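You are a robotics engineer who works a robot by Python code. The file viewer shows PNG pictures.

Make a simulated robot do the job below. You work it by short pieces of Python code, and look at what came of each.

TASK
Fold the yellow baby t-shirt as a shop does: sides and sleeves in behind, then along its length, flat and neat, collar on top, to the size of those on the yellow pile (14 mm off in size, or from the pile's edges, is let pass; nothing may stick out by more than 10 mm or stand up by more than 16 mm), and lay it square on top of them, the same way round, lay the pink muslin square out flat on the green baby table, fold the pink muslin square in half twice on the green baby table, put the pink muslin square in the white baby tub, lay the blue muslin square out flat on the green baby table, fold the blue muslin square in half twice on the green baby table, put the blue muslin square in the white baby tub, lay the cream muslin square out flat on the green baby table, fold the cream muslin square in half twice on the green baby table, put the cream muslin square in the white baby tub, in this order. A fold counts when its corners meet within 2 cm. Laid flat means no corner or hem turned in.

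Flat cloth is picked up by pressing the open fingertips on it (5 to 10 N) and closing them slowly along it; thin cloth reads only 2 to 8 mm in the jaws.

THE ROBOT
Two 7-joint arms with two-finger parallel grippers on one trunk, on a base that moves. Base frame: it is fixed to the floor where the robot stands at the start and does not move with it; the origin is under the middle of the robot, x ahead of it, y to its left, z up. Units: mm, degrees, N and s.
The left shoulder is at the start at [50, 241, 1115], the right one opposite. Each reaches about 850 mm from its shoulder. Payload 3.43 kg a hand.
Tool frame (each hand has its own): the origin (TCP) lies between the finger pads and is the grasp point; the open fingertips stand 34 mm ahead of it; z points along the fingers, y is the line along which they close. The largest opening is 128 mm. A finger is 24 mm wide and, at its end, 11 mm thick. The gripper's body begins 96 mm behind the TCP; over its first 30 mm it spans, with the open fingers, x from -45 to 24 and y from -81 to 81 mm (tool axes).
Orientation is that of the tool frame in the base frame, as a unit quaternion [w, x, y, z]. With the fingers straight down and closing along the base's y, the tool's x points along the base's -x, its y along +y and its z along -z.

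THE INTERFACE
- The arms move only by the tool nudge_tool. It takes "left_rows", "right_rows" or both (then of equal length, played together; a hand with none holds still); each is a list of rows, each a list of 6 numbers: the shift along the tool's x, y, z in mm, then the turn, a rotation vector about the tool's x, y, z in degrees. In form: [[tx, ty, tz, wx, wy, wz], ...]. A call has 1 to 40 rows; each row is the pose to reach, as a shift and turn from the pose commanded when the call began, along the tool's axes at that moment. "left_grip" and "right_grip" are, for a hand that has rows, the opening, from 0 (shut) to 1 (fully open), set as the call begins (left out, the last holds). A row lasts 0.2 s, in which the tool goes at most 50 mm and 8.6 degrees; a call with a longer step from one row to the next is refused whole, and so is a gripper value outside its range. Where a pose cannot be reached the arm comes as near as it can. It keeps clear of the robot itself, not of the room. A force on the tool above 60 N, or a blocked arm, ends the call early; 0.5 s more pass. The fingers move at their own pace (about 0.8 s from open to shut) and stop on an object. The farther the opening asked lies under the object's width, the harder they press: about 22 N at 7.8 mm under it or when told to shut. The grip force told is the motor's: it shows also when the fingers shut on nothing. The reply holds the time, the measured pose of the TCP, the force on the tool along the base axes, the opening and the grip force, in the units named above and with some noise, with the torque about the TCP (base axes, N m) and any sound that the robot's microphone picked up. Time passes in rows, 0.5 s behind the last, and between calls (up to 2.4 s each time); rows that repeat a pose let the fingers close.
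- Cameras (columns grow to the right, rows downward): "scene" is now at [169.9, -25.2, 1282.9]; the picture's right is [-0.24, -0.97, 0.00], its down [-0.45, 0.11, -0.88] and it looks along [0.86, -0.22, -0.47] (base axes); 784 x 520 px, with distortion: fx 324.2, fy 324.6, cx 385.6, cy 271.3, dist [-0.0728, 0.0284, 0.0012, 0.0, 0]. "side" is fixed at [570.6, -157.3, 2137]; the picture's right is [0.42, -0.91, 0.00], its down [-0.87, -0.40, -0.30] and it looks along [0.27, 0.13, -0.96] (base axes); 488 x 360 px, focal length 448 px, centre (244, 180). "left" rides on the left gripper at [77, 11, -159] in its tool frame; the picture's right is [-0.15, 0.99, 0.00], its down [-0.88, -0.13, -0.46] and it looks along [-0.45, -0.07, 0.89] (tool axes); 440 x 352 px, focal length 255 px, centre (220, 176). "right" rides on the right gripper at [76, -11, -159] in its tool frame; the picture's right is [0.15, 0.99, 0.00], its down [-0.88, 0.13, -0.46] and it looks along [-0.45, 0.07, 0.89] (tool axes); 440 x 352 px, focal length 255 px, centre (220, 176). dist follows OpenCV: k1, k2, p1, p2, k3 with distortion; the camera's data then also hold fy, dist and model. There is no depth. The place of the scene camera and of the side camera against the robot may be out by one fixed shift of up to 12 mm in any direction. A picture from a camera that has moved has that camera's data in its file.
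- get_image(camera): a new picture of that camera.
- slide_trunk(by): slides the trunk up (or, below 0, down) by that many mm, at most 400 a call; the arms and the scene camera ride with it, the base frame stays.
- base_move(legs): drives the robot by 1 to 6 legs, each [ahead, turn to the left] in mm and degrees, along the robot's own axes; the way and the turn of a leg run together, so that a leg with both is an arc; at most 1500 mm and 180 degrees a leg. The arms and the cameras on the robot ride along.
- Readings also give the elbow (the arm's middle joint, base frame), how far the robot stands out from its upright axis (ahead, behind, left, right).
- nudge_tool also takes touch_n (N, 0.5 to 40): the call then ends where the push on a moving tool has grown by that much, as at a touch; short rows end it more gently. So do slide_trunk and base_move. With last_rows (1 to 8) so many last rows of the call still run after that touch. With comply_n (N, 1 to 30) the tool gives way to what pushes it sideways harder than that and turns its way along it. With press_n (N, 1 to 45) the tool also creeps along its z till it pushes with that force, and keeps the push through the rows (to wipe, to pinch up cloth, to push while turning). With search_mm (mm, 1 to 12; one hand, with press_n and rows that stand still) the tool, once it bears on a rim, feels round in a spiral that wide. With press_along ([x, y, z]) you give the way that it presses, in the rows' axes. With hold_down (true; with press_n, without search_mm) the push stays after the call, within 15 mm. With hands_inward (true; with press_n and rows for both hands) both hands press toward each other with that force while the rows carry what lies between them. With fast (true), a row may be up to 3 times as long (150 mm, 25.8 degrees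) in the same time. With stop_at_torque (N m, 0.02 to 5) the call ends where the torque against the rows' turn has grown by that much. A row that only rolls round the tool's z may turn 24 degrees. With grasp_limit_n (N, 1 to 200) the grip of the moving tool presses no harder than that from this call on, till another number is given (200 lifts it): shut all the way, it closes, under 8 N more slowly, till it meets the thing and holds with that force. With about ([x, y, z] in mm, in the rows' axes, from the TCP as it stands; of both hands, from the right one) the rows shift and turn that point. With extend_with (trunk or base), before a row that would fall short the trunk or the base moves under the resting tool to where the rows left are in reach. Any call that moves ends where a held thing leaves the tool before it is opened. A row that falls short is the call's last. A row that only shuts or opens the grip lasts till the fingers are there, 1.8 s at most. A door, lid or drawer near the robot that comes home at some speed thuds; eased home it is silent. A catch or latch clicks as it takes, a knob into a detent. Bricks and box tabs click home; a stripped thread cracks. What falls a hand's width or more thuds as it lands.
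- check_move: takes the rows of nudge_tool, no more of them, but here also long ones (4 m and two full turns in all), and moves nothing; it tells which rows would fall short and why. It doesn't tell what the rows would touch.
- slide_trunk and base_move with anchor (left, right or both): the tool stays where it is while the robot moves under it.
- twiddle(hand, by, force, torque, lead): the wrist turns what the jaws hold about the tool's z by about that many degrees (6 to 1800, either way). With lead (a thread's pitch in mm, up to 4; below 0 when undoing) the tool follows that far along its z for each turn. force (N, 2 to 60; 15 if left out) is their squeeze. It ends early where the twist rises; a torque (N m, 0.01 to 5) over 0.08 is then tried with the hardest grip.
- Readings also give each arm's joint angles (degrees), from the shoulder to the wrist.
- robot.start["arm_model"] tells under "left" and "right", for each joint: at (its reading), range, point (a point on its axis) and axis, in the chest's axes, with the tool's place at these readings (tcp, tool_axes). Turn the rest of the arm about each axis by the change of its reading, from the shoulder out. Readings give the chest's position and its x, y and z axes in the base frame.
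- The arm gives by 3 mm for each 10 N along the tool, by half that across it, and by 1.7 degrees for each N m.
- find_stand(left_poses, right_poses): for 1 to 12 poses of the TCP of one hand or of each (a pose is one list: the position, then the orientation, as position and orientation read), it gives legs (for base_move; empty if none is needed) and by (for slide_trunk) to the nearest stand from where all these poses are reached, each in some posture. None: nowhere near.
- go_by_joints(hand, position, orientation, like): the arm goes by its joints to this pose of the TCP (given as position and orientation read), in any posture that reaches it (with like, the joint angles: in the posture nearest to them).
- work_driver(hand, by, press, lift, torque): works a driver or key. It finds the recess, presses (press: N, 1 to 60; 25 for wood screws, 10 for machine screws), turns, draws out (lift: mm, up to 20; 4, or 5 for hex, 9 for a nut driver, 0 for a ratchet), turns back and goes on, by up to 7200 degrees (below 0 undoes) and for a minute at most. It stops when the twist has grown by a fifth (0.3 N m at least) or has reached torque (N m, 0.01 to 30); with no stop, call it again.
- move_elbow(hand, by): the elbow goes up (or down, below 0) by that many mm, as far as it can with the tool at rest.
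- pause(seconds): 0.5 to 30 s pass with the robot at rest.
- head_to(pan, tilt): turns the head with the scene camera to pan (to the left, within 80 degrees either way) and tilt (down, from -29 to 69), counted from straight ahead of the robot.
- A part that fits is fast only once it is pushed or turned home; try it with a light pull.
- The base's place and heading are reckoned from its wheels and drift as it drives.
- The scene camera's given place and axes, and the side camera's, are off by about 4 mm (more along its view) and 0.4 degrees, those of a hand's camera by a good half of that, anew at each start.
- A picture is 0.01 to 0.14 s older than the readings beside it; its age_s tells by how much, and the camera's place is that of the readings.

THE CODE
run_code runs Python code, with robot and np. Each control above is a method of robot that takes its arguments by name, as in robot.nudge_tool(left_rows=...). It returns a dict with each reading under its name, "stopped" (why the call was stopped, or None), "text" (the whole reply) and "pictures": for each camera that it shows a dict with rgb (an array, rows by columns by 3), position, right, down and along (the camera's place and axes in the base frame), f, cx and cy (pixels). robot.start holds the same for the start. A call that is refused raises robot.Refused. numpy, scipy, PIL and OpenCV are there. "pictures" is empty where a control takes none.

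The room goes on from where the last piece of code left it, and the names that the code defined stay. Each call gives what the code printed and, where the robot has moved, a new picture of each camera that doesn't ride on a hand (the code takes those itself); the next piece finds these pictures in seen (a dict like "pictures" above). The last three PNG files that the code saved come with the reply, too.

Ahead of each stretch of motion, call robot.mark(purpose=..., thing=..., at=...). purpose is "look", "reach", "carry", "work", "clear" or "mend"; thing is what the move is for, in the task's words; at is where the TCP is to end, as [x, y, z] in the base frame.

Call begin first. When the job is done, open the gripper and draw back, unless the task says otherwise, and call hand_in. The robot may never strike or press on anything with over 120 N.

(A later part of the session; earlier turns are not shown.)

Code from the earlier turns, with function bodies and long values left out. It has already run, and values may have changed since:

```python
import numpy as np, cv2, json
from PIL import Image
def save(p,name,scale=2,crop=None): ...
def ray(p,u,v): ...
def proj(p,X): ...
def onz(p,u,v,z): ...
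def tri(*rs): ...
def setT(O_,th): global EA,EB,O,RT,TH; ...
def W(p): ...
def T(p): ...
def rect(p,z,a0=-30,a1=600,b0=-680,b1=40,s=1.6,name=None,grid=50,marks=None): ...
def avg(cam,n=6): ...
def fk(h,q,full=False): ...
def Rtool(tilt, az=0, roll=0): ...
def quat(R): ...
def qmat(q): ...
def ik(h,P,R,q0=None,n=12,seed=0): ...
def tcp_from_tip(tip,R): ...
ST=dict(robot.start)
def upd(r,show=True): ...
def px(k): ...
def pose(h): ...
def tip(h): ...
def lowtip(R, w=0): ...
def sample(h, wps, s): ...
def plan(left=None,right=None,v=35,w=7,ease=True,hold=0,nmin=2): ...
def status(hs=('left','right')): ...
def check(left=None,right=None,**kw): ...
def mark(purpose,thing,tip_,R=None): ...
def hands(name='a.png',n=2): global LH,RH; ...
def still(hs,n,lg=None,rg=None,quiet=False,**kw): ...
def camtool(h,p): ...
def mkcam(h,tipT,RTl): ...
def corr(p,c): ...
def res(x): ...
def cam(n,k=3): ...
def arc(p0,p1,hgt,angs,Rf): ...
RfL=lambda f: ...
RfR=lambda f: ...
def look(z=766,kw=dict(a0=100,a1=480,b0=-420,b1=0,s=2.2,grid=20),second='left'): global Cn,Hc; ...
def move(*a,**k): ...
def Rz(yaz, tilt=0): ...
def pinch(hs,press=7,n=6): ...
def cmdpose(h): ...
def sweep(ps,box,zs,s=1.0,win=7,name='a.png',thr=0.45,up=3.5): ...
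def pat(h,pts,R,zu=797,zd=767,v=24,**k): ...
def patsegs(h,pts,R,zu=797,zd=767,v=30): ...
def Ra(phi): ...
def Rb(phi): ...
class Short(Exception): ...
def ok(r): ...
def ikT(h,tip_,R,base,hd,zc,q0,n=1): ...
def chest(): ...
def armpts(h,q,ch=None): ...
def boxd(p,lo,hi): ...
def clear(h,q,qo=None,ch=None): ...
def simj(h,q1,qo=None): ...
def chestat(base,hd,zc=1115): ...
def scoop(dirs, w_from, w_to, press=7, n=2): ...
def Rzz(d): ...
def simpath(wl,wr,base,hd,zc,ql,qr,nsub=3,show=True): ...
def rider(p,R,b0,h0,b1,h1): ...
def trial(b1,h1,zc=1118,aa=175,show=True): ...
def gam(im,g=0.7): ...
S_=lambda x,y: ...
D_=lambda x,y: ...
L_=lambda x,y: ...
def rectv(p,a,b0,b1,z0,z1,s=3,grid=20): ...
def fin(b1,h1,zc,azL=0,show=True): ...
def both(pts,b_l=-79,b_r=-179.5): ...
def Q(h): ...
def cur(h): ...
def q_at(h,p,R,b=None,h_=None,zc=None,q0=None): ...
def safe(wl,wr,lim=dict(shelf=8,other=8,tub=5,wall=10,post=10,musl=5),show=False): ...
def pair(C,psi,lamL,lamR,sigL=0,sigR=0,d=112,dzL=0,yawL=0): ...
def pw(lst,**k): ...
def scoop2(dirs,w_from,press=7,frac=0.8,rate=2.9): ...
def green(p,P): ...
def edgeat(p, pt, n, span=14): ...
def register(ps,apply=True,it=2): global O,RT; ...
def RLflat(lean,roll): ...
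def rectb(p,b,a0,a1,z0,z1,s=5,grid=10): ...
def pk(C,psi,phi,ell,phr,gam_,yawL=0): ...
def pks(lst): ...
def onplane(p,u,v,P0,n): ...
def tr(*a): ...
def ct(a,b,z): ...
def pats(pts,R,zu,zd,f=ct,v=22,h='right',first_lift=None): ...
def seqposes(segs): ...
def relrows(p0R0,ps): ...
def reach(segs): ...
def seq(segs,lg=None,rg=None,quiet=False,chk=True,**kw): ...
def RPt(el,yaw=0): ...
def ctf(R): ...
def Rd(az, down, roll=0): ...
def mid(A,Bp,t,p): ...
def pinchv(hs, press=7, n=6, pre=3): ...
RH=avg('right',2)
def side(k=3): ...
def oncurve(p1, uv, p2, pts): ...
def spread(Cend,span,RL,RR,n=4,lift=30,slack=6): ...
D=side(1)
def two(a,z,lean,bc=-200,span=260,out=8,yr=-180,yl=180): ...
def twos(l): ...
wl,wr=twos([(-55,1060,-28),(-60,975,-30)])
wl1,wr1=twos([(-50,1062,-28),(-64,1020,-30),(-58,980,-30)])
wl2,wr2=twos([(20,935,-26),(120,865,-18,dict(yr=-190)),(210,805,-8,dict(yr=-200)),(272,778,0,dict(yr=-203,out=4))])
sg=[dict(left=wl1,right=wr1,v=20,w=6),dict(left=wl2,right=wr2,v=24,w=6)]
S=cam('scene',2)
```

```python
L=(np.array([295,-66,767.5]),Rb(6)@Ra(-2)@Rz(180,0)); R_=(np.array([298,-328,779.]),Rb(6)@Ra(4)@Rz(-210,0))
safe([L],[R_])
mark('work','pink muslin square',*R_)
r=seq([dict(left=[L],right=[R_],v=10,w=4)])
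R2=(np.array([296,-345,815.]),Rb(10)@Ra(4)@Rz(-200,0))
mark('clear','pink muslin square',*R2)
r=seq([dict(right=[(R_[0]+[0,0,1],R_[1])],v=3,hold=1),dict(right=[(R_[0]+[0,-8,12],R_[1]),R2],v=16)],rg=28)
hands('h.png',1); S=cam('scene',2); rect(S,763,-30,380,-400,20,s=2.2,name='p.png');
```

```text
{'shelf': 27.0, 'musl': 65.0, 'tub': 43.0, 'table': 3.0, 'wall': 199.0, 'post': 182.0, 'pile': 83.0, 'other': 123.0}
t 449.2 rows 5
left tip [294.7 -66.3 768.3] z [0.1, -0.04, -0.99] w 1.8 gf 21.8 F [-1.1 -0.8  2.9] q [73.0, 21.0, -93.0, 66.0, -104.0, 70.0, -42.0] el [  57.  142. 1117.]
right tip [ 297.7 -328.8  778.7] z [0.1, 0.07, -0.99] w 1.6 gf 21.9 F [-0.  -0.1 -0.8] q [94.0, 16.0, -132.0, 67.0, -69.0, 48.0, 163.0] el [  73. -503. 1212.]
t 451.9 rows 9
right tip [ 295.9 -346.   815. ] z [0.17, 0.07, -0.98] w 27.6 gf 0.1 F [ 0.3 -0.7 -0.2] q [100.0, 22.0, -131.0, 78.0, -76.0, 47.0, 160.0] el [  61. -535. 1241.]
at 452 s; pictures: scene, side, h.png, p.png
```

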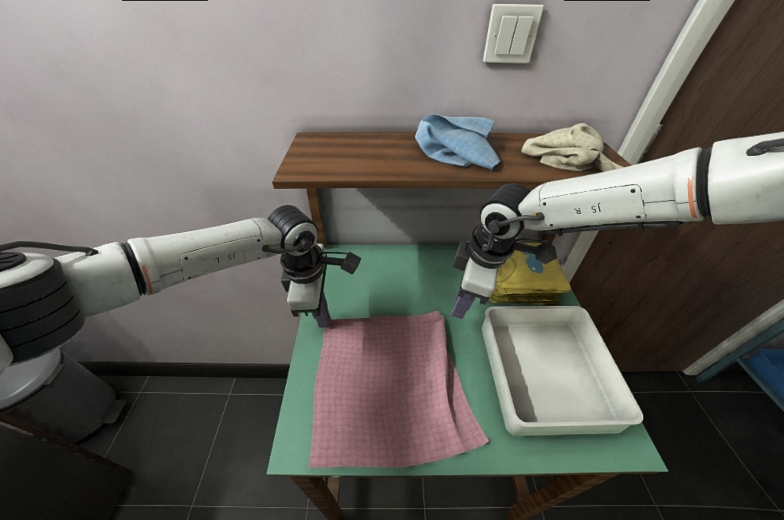

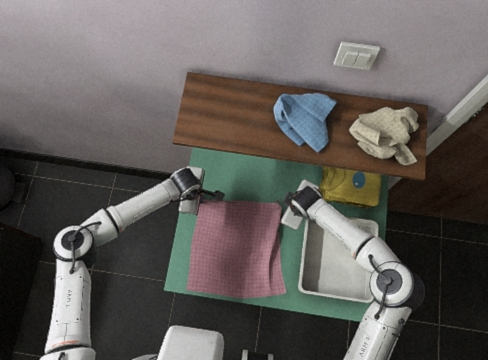

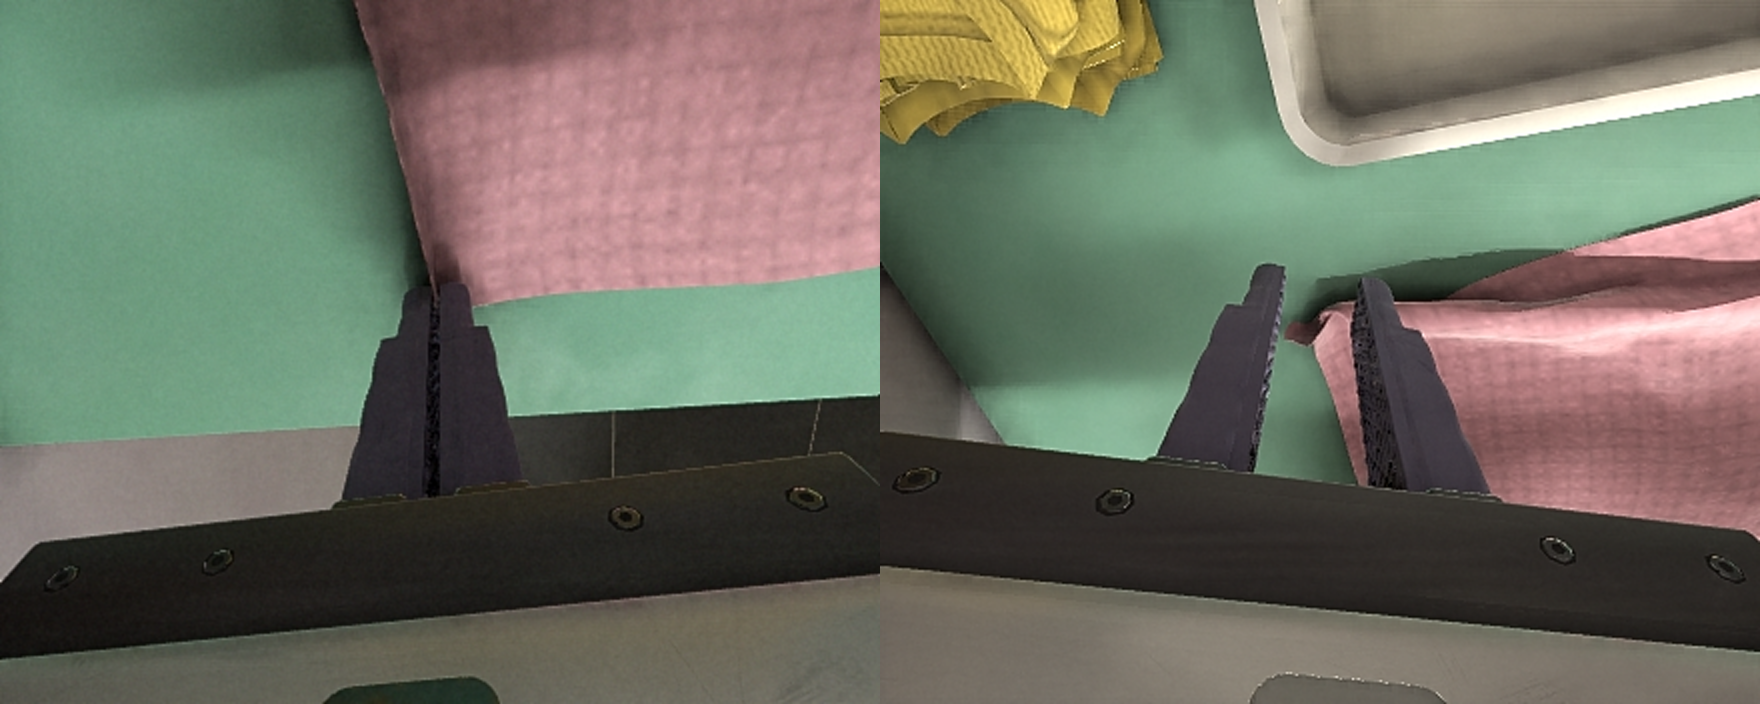

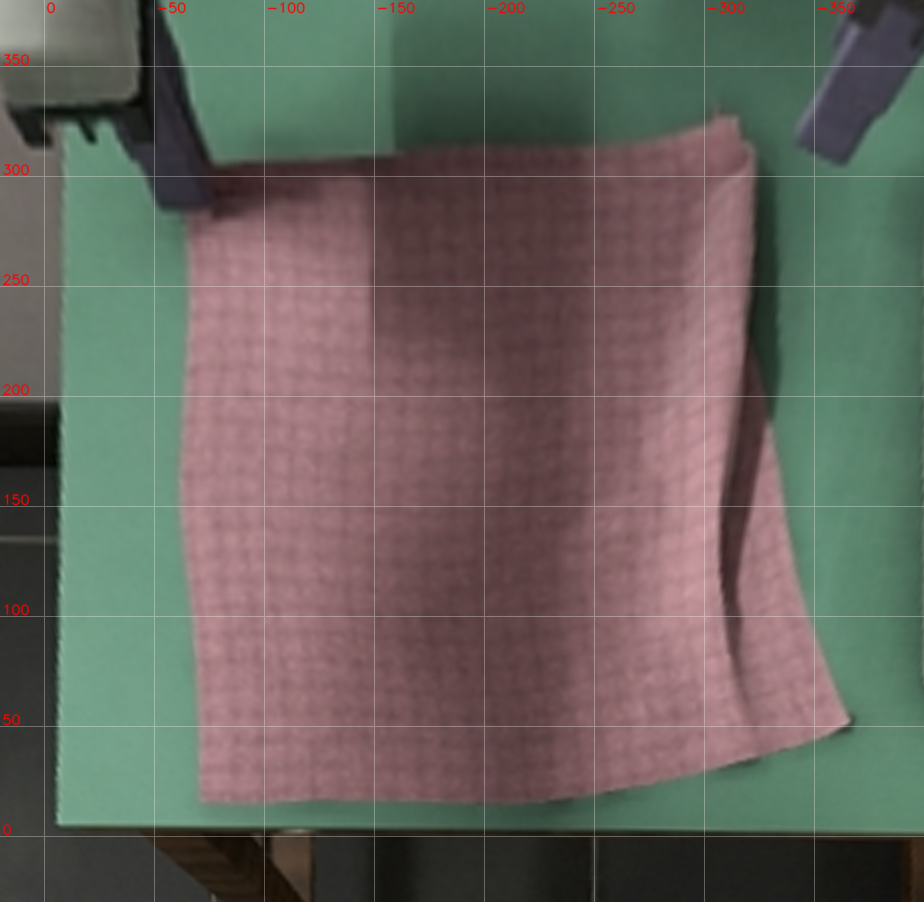

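```python
RH=avg('right',4); S=cam('scene',4); D=side(4)
save(RH,'r.png',7,(190,100,400,210)); save(S,'s.png',14,(410,295,480,365)); save(D,'d.png',14,(250,190,300,250))
```

```text
at 452 s; pictures: r.png, s.png, d.png
```

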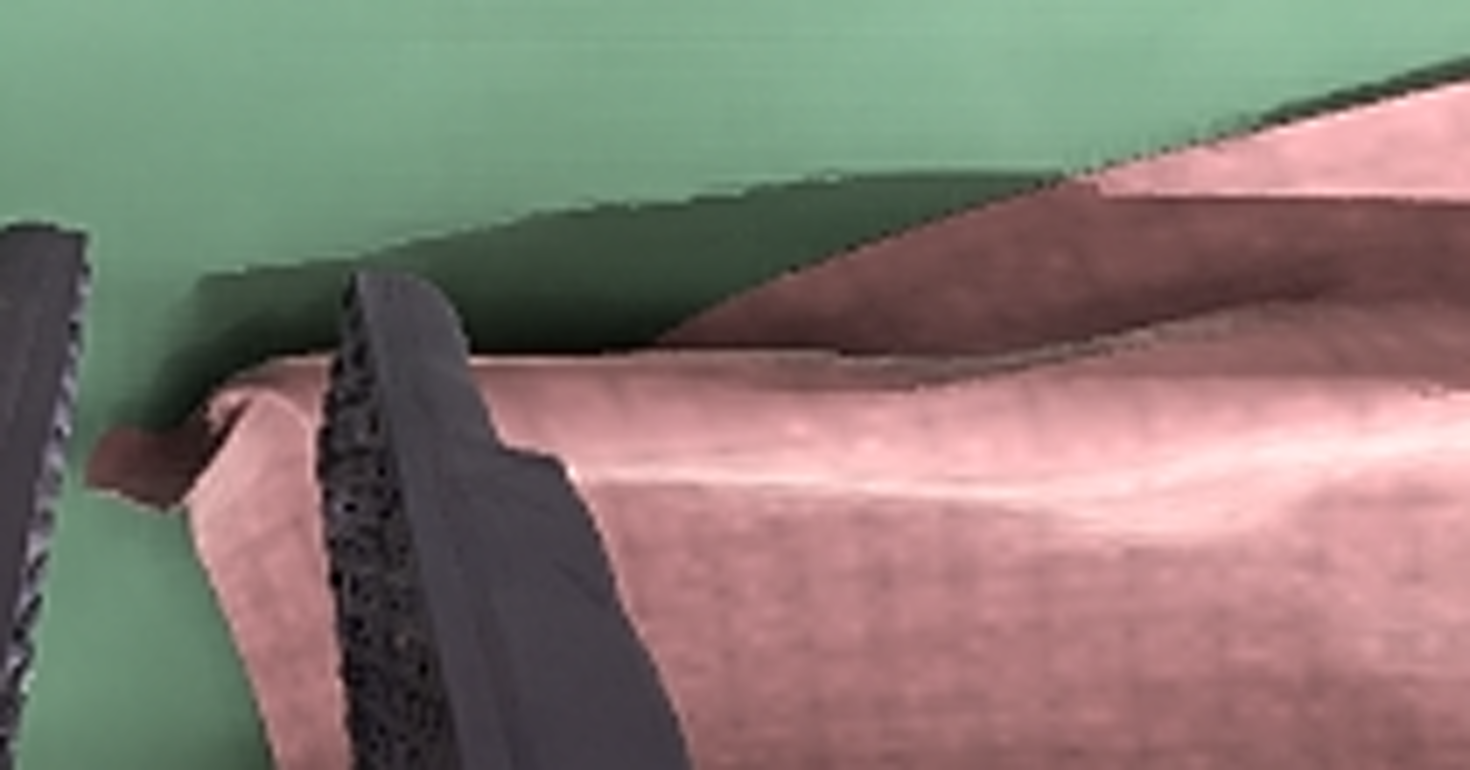

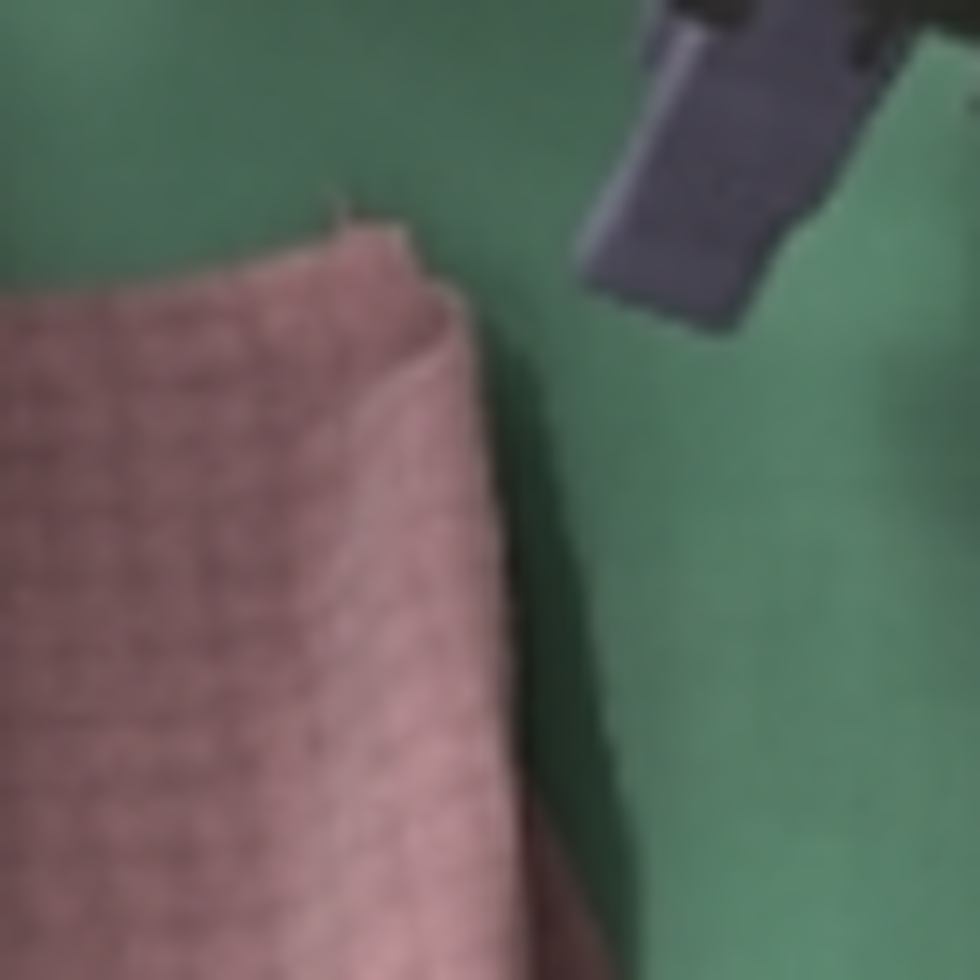

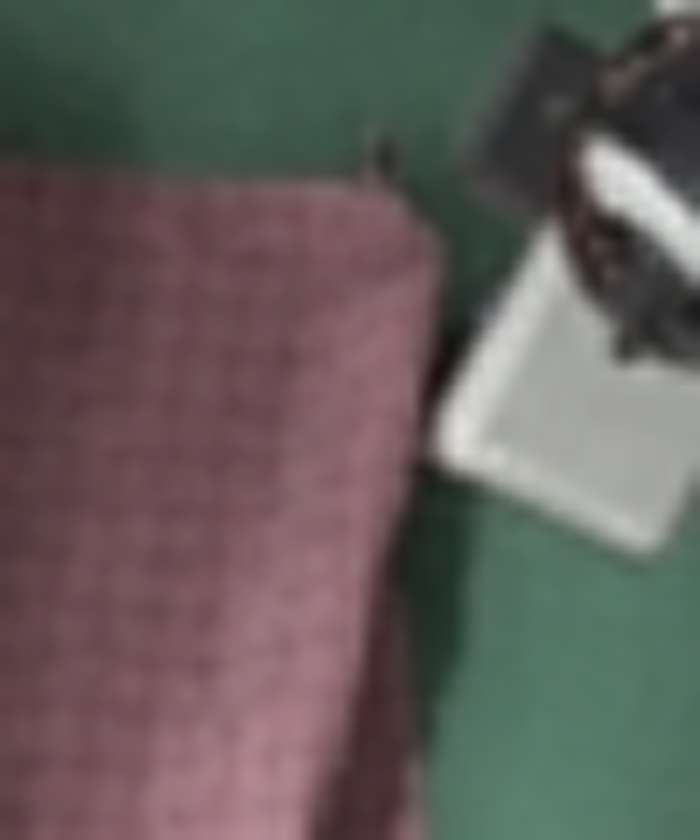

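```python
rr=lambda x,y:ray(RH,190+x/7,100+y/7); ss=lambda x,y:ray(S,410+x/14,295+y/14); dd=lambda x,y:ray(D,250+x/14,190+y/14)
print('tip',tr(rr(85,478),ss(335,190),dd(380,128)))
print('hem pt',tr(rr(190,505),ss(402,228),dd(395,185)))
print('crease',tr(rr(245,398),ss(450,320),dd(440,260)))
for uv in [(115,425),(165,510),(200,425),(655,345)]:
    print(uv,[T(onz(RH,190+uv[0]/7,100+uv[1]/7,z)).round().tolist() for z in (763,775,785)])
```

```text
tip (array([ 332.5, -305.2,  766.2]), array([1. , 1.1, 1.4]))
hem pt (array([ 312.6, -309.9,  784.2]), array([1.5, 2.3, 2.4]))
crease (array([ 302.6, -320.1,  772.4]), array([1.9, 2.3, 3.1]))
(115, 425) [[327.0, -311.0, 763.0], [323.0, -318.0, 775.0], [320.0, -323.0, 785.0]]
(165, 510) [[323.0, -295.0, 763.0], [319.0, -302.0, 775.0], [316.0, -308.0, 785.0]]
(200, 425) [[314.0, -310.0, 763.0], [311.0, -316.0, 775.0], [308.0, -321.0, 785.0]]
(655, 345) [[246.0, -314.0, 763.0], [246.0, -321.0, 775.0], [246.0, -326.0, 785.0]]
at 452 s; pictures: none, as the robot has not moved
```

```python
Rt=Rb(14)@Rz(-95,0); Pt=np.array([329.5,-306.5,766.5])
wr=[mid(cur('right'),(0,Rt),.6,(312,-325,822)),(Pt+[0,0,36],Rt)]
safe(None,wr+[(Pt,Rt)],show=True)
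mark('mend','pink muslin square',Pt,Rt)
r=seq([dict(right=wr,v=25,w=8.4),dict(right=[(Pt,Rt)],v=12,hold=1)],rg=24)
R0=avg('right',1)
r=still(['right'],2,rg=0)
RH=avg('right',1); S=cam('scene',2)
Image.fromarray(np.hstack([cv2.resize(np.ascontiguousarray(p['rgb'][60:240,130:330]),None,fx=4,fy=4,interpolation=cv2.INTER_CUBIC) for p in (R0,RH)])).save('r.png'); save(S,'s.png',12,(400,285,480,365))
```

```text
0 0.0 e 0.0 0.0 [  74   21  -95   66 -103   69  -42] [  90   28 -113   78  -90   58  161] [33, 79, 35, 4, 207, 182, 69, 143]
0 1.0 e 0.0 0.0 [  74   21  -95   66 -103   69  -42] [  80   24  -96   73 -105   70  100] [0, 31, 47, 4, 191, 182, 87, 100]
1 1.0 e 0.0 0.0 [  74   21  -95   66 -103   69  -42] [  78   19  -97   68 -108   67   59] [0, 22, 72, 4, 169, 182, 101, 82]
2 1.0 e 0.0 0.0 [  74   21  -95   66 -103   69  -42] [  74   18  -97   64 -111   64   57] [33, 57, 61, 1, 169, 182, 87, 79]
{'shelf': 0.0, 'musl': 18.0, 'tub': 35.0, 'table': 1.0, 'wall': 169.0, 'post': 182.0, 'pile': 69.0, 'other': 78.0}
0 0.0 e 0.0 0.0 [  74   21  -95   66 -103   69  -42] [  90   28 -113   78  -90   58  161] [33, 79, 35, 4, 207, 182, 69, 143]
0 1.0 e 0.0 0.0 [  74   21  -95   66 -103   69  -42] [  80   24  -96   73 -105   70  100] [0, 31, 47, 4, 191, 182, 87, 100]
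1 1.0 e 0.0 0.0 [  74   21  -95   66 -103   69  -42] [  78   19  -97   68 -108   67   59] [0, 22, 72, 4, 169, 182, 101, 82]
2 1.0 e 0.0 0.0 [  74   21  -95   66 -103   69  -42] [  74   18  -97   64 -111   64   57] [33, 57, 61, 1, 169, 182, 87, 79]
{'shelf': 0.0, 'musl': 18.0, 'tub': 35.0, 'table': 1.0, 'wall': 169.0, 'post': 182.0, 'pile': 69.0, 'other': 78.0}
Traceback (most recent call last):
  File "code202", line 3, in <module>
    safe(None,wr+[(Pt,Rt)],show=True)
    ~~~~^^^^^^^^^^^^^^^^^^^^^^^^^^^^^
  File "code88", line 11, in safe
    if bad: print('\n'.join(txt)); raise Short('clearance '+str(bad))
                                   ^^^^^^^^^^^^^^^^^^^^^^^^^^^^^^^^^^
Short: clearance ['shelf']
at 452 s; pictures: none, as the robot has not moved
```

```python
Rt=Rb(24)@Rz(-97,0); Pt=np.array([331.5,-306.5,769])
wr=[mid(cur('right'),(0,Rt),.5,(302,-328,812)),(Pt+[0,0,30],Rt)]
safe(None,wr+[(Pt,Rt)],show=True)
mark('mend','pink muslin square',Pt,Rt)
r=seq([dict(right=wr,v=25,w=8.4),dict(right=[(Pt,Rt)],v=12,hold=1)],rg=24)
R0=avg('right',1)
r=still(['right'],2,rg=0)
RH=avg('right',1); S=cam('scene',2)
Image.fromarray(np.hstack([cv2.resize(np.ascontiguousarray(p['rgb'][60:240,130:330]),None,fx=4,fy=4,interpolation=cv2.INTER_CUBIC) for p in (R0,RH)])).save('r.png'); save(S,'s.png',12,(400,285,480,365))
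```

```text
0 0.0 e 0.0 0.0 [  74   21  -95   66 -103   69  -42] [  90   28 -113   78  -90   58  161] [33, 79, 35, 4, 207, 182, 69, 143]
0 1.0 e 0.0 0.0 [  74   21  -95   66 -103   69  -42] [  77   26  -95   81 -115   70  119] [33, 74, 43, 4, 207, 182, 92, 106]
1 1.0 e 0.0 0.0 [  74   21  -95   66 -103   69  -42] [  76   24  -99   80 -123   62   74] [16, 55, 73, 4, 203, 182, 100, 77]
2 1.0 e 0.0 0.0 [  74   21  -95   66 -103   69  -42] [  73   22  -99   76 -125   60   74] [32, 71, 51, 1, 203, 182, 93, 80]
{'shelf': 15.0, 'musl': 52.0, 'tub': 35.0, 'table': 1.0, 'wall': 203.0, 'post': 182.0, 'pile': 69.0, 'other': 76.0}
t 456.1 rows 21
right tip [ 331.3 -307.2  768.2] z [0.4, 0.0, -0.91] w 23.6 gf 0.1 F [-0.6 -3.1  0.2] q [87.0, 17.0, -124.0, 76.0, -112.0, 46.0, 82.0] el [  70. -508. 1180.]
['left_mean force: [-0.63, -0.71, 3.72]', 'right_mean force: [0.14, -2.93, 0.03]']
t 457.3
right tip [ 330.8 -307.2  768.6] z [0.4, -0.0, -0.91] w 1.6 gf 22.3 F [-0.6 -2.7  0. ] q [87.0, 17.0, -124.0, 76.0, -112.0, 46.0, 83.0] el [  71. -507. 1181.]
at 457 s; pictures: scene, side, r.png, s.png
```

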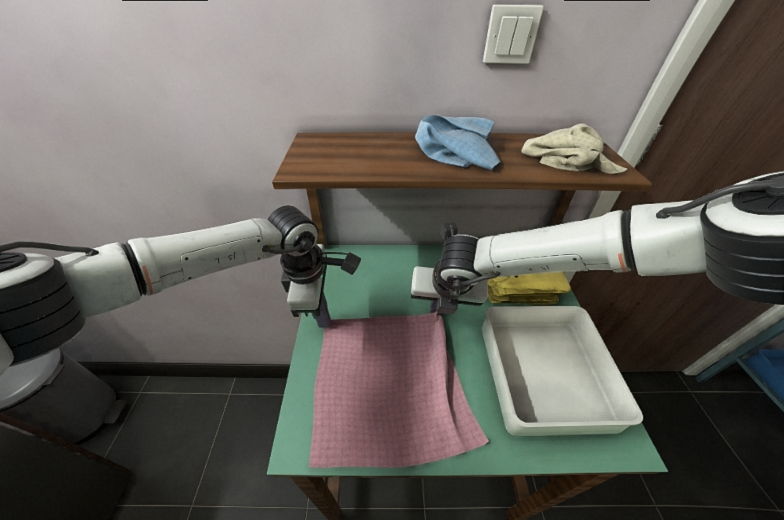

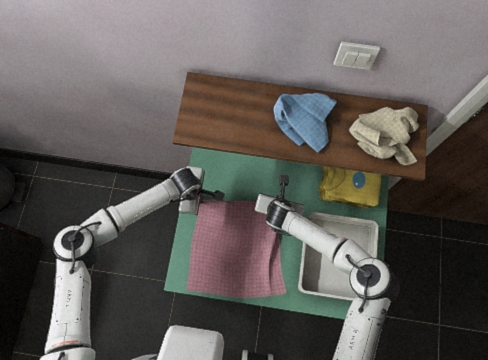

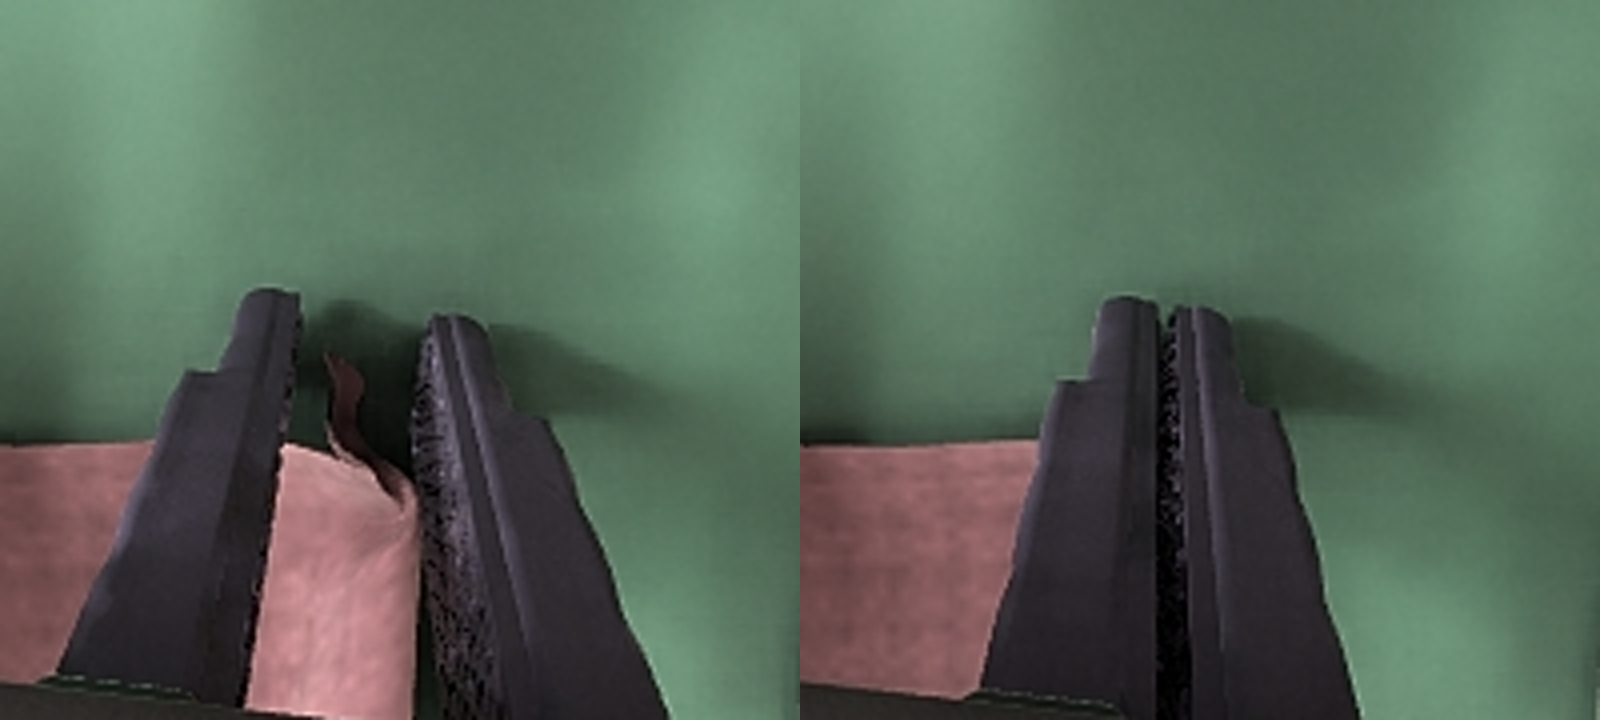

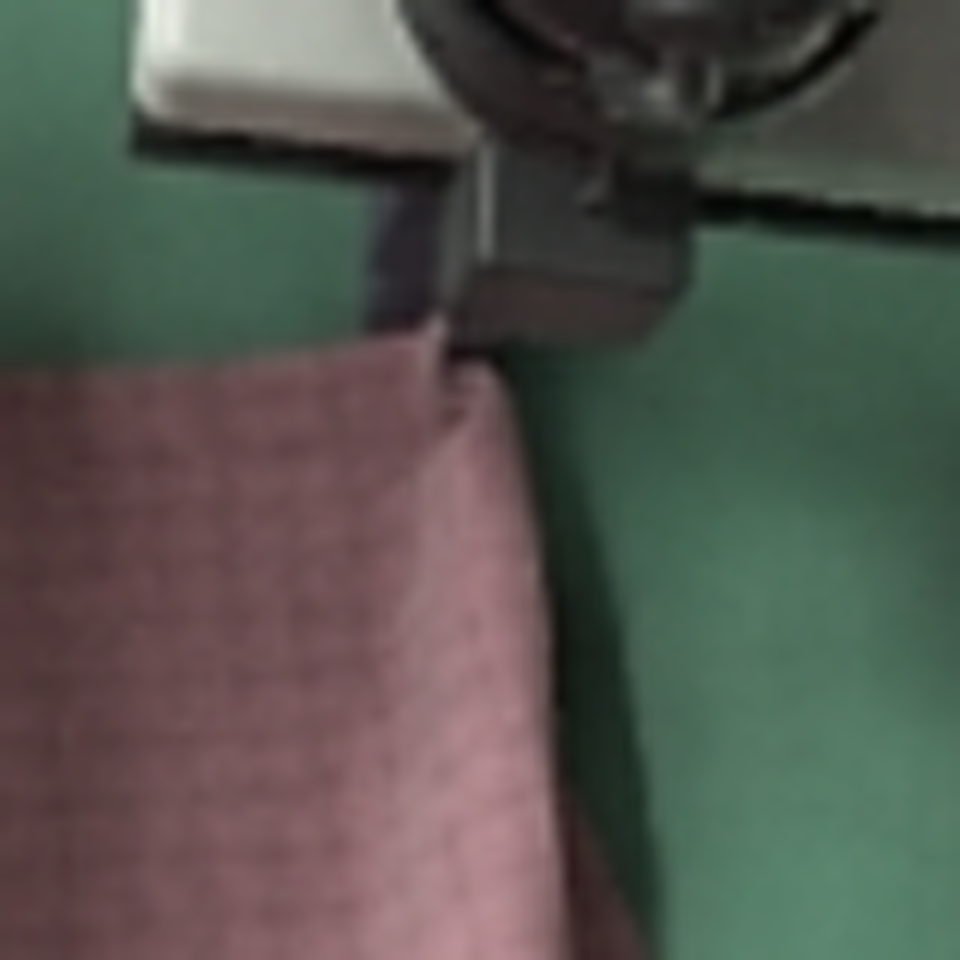

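```python
wr=[(np.array([322,-322,790.]),Rb(22)@Rz(-135,0)),(np.array([312,-342,790.]),Rb(14)@Rz(-170,0)),(np.array([309,-352,775.]),Rb(10)@Rz(-180,0))]
safe(None,wr)
mark('mend','pink muslin square',*wr[-1])
r=seq([dict(right=wr,v=12,w=8.4,hold=1)])
hands('h.png',1); S=cam('scene',2); rect(S,763,-30,380,-400,20,s=2.2,name='p.png');
```

```text
{'shelf': 25.0, 'musl': 66.0, 'tub': 28.0, 'table': 1.0, 'wall': 203.0, 'post': 182.0, 'pile': 65.0, 'other': 79.0}
t 460.5 rows 14
right tip [ 308.5 -352.1  774.5] z [0.17, 0.0, -0.99] w 1.6 gf 22.1 F [0.2 2.5 0.6] q [82.0, 23.0, -110.0, 69.0, -97.0, 60.0, 140.0] el [  58. -538. 1160.]
at 461 s; pictures: scene, side, h.png, p.png
```

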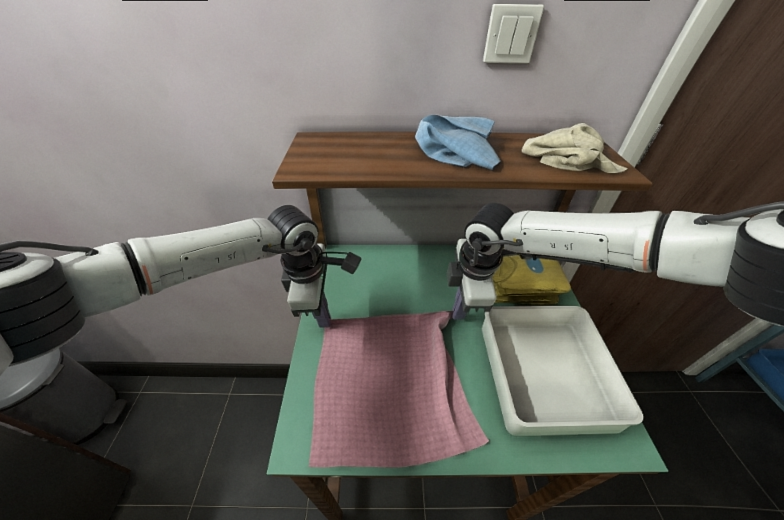

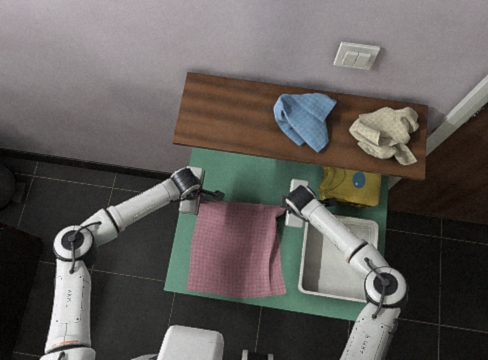

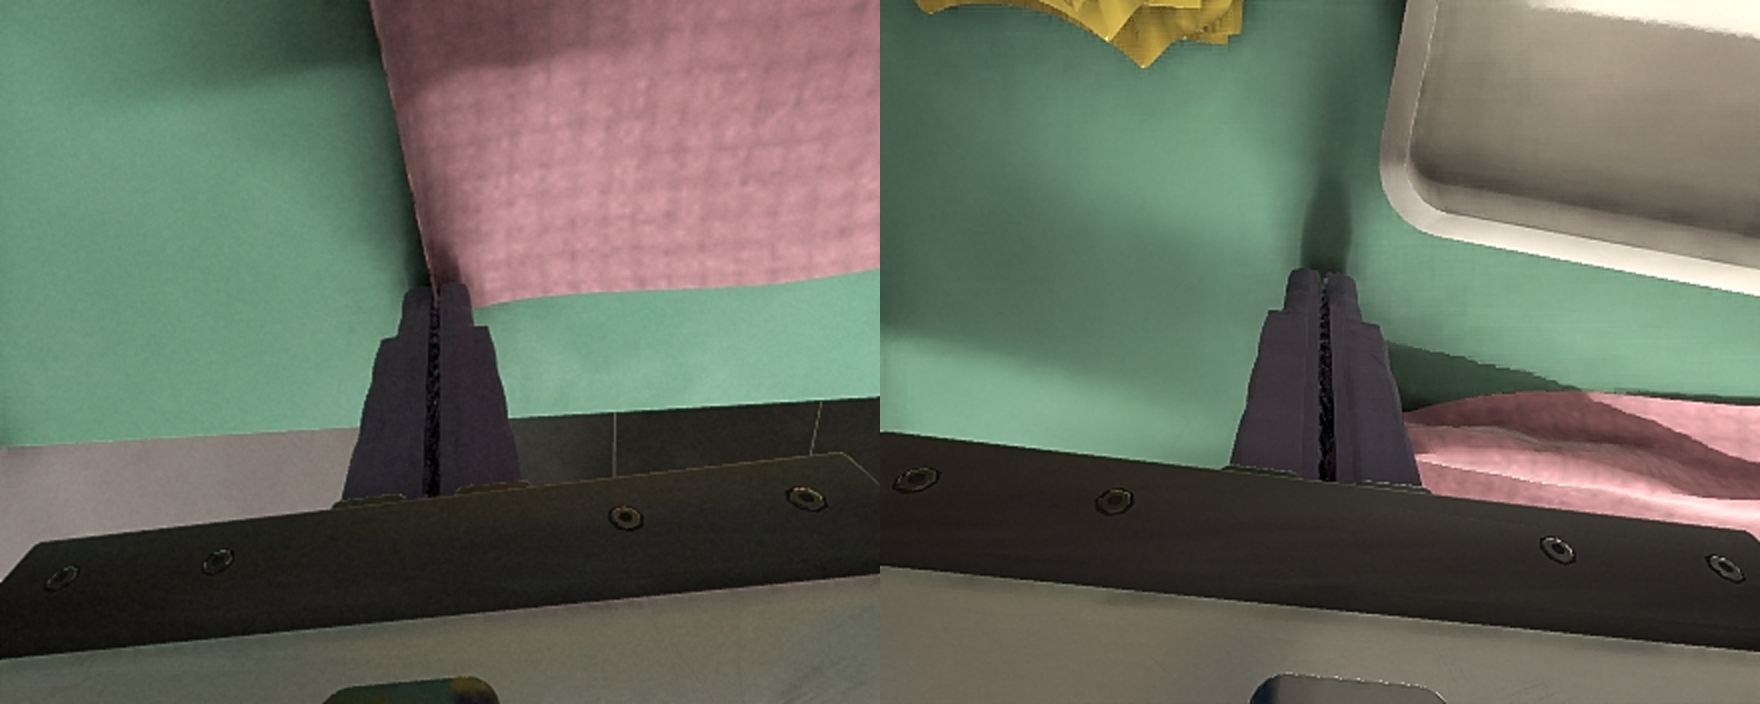

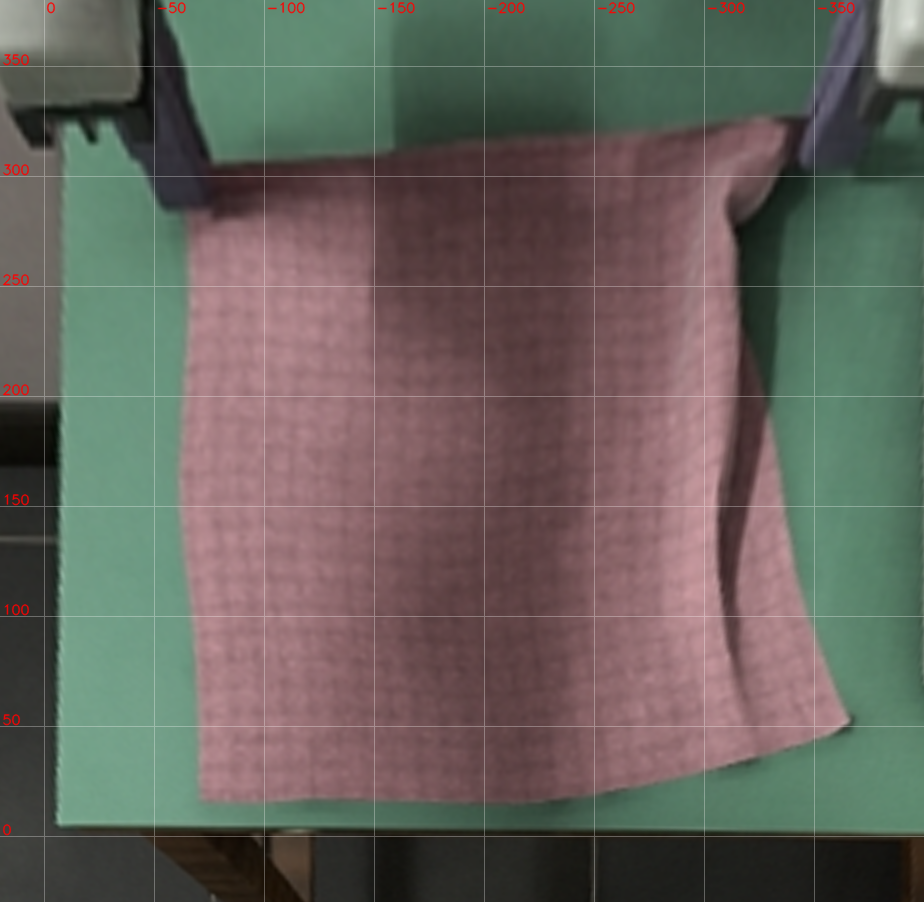

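```python
S=cam('scene',4); D=side(4)
save(S,'s.png',14,(415,295,485,365)); save(D,'d.png',14,(255,190,305,250))
```

```text
at 461 s; pictures: s.png, d.png
```

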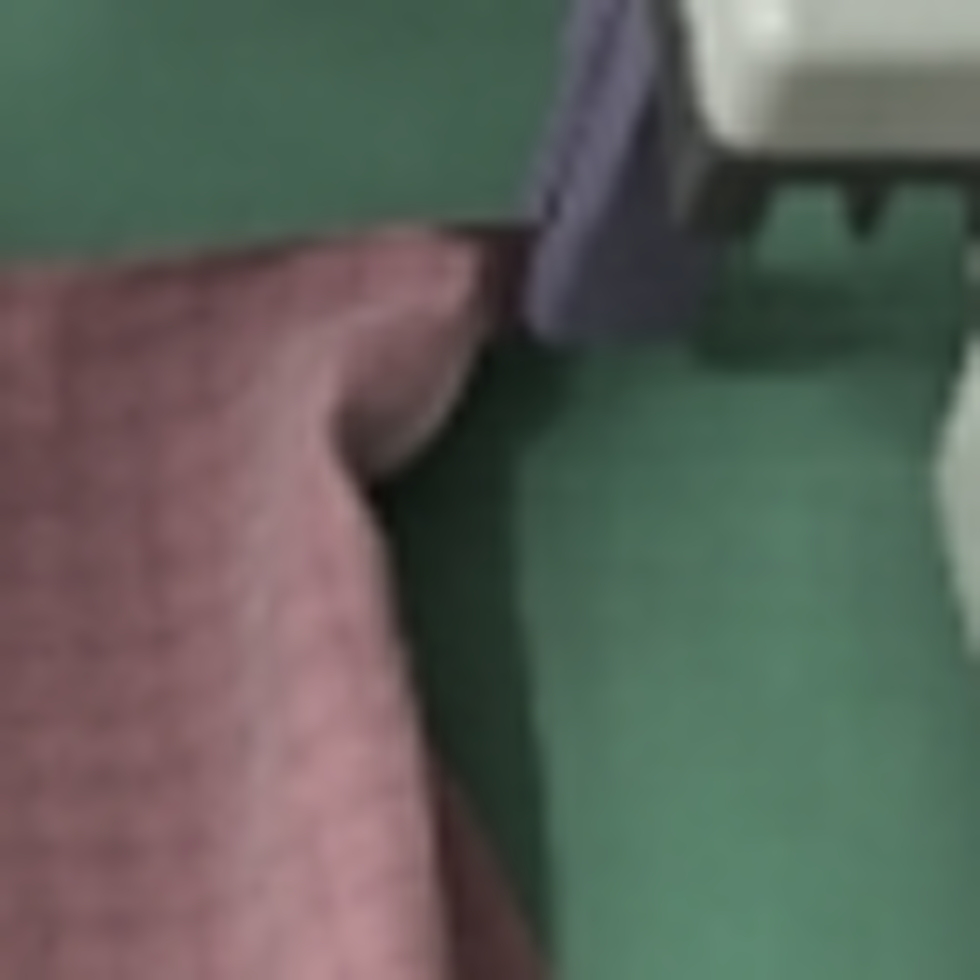

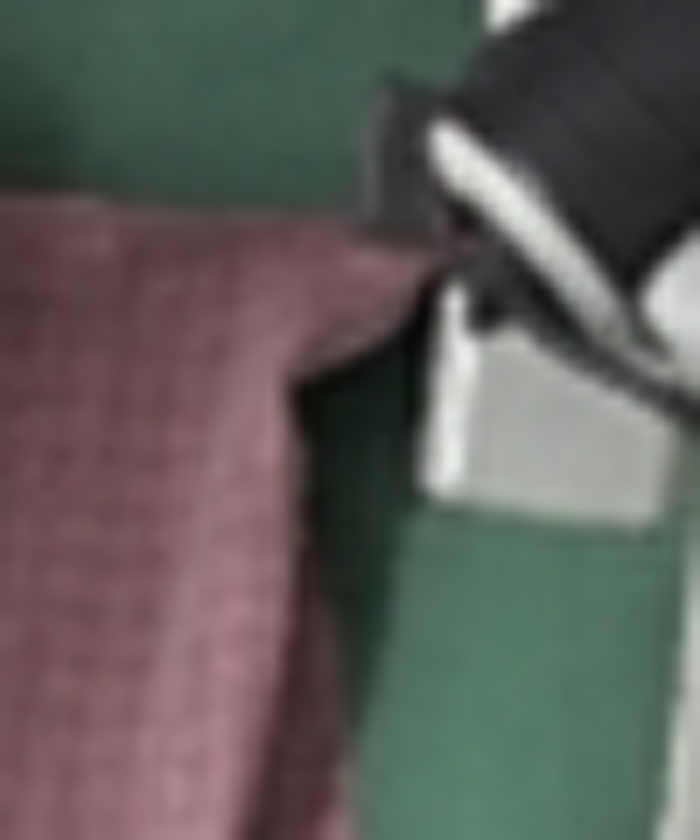

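```python
p,R=cur('right')
Rs=Rb(4)@Ra(12)@Rz(-150,0)
sg=[dict(right=[(np.array([308,-352,768.]),R)],v=6,hold=2),dict(right=[(np.array([308,-362,775.]),R),(np.array([285,-360,808.]),R),(np.array([235,-350,812.]),Rs)],v=20,w=8)]
safe(None,[w for s in sg for w in s['right']])
mark('mend','pink muslin square',(235,-350,812),Rs)
r=seq(sg,rg=20)
hands('h.png',2); S=cam('scene',3); D=side(3); Image.fromarray(np.hstack([rect(S,763,-30,380,-400,-180,s=2.6),rect(D,763,-30,380,-400,-180,s=2.6),rect(RH,763,-30,380,-400,-180,s=2.6)])).save('p.png')
```

```text
{'shelf': 34.0, 'musl': 75.0, 'tub': 18.0, 'table': 3.0, 'wall': 202.0, 'post': 182.0, 'pile': 55.0, 'other': 143.0}
t 464.0 rows 15
right tip [ 234.5 -350.6  812.1] z [0.07, 0.21, -0.97] w 19.6 gf 0.0 F [ 0.6 -0.8  0.2] q [85.0, 39.0, -106.0, 89.0, -88.0, 58.0, 108.0] el [  20. -612. 1178.]
at 464 s; pictures: scene, side, h.png, p.png
```

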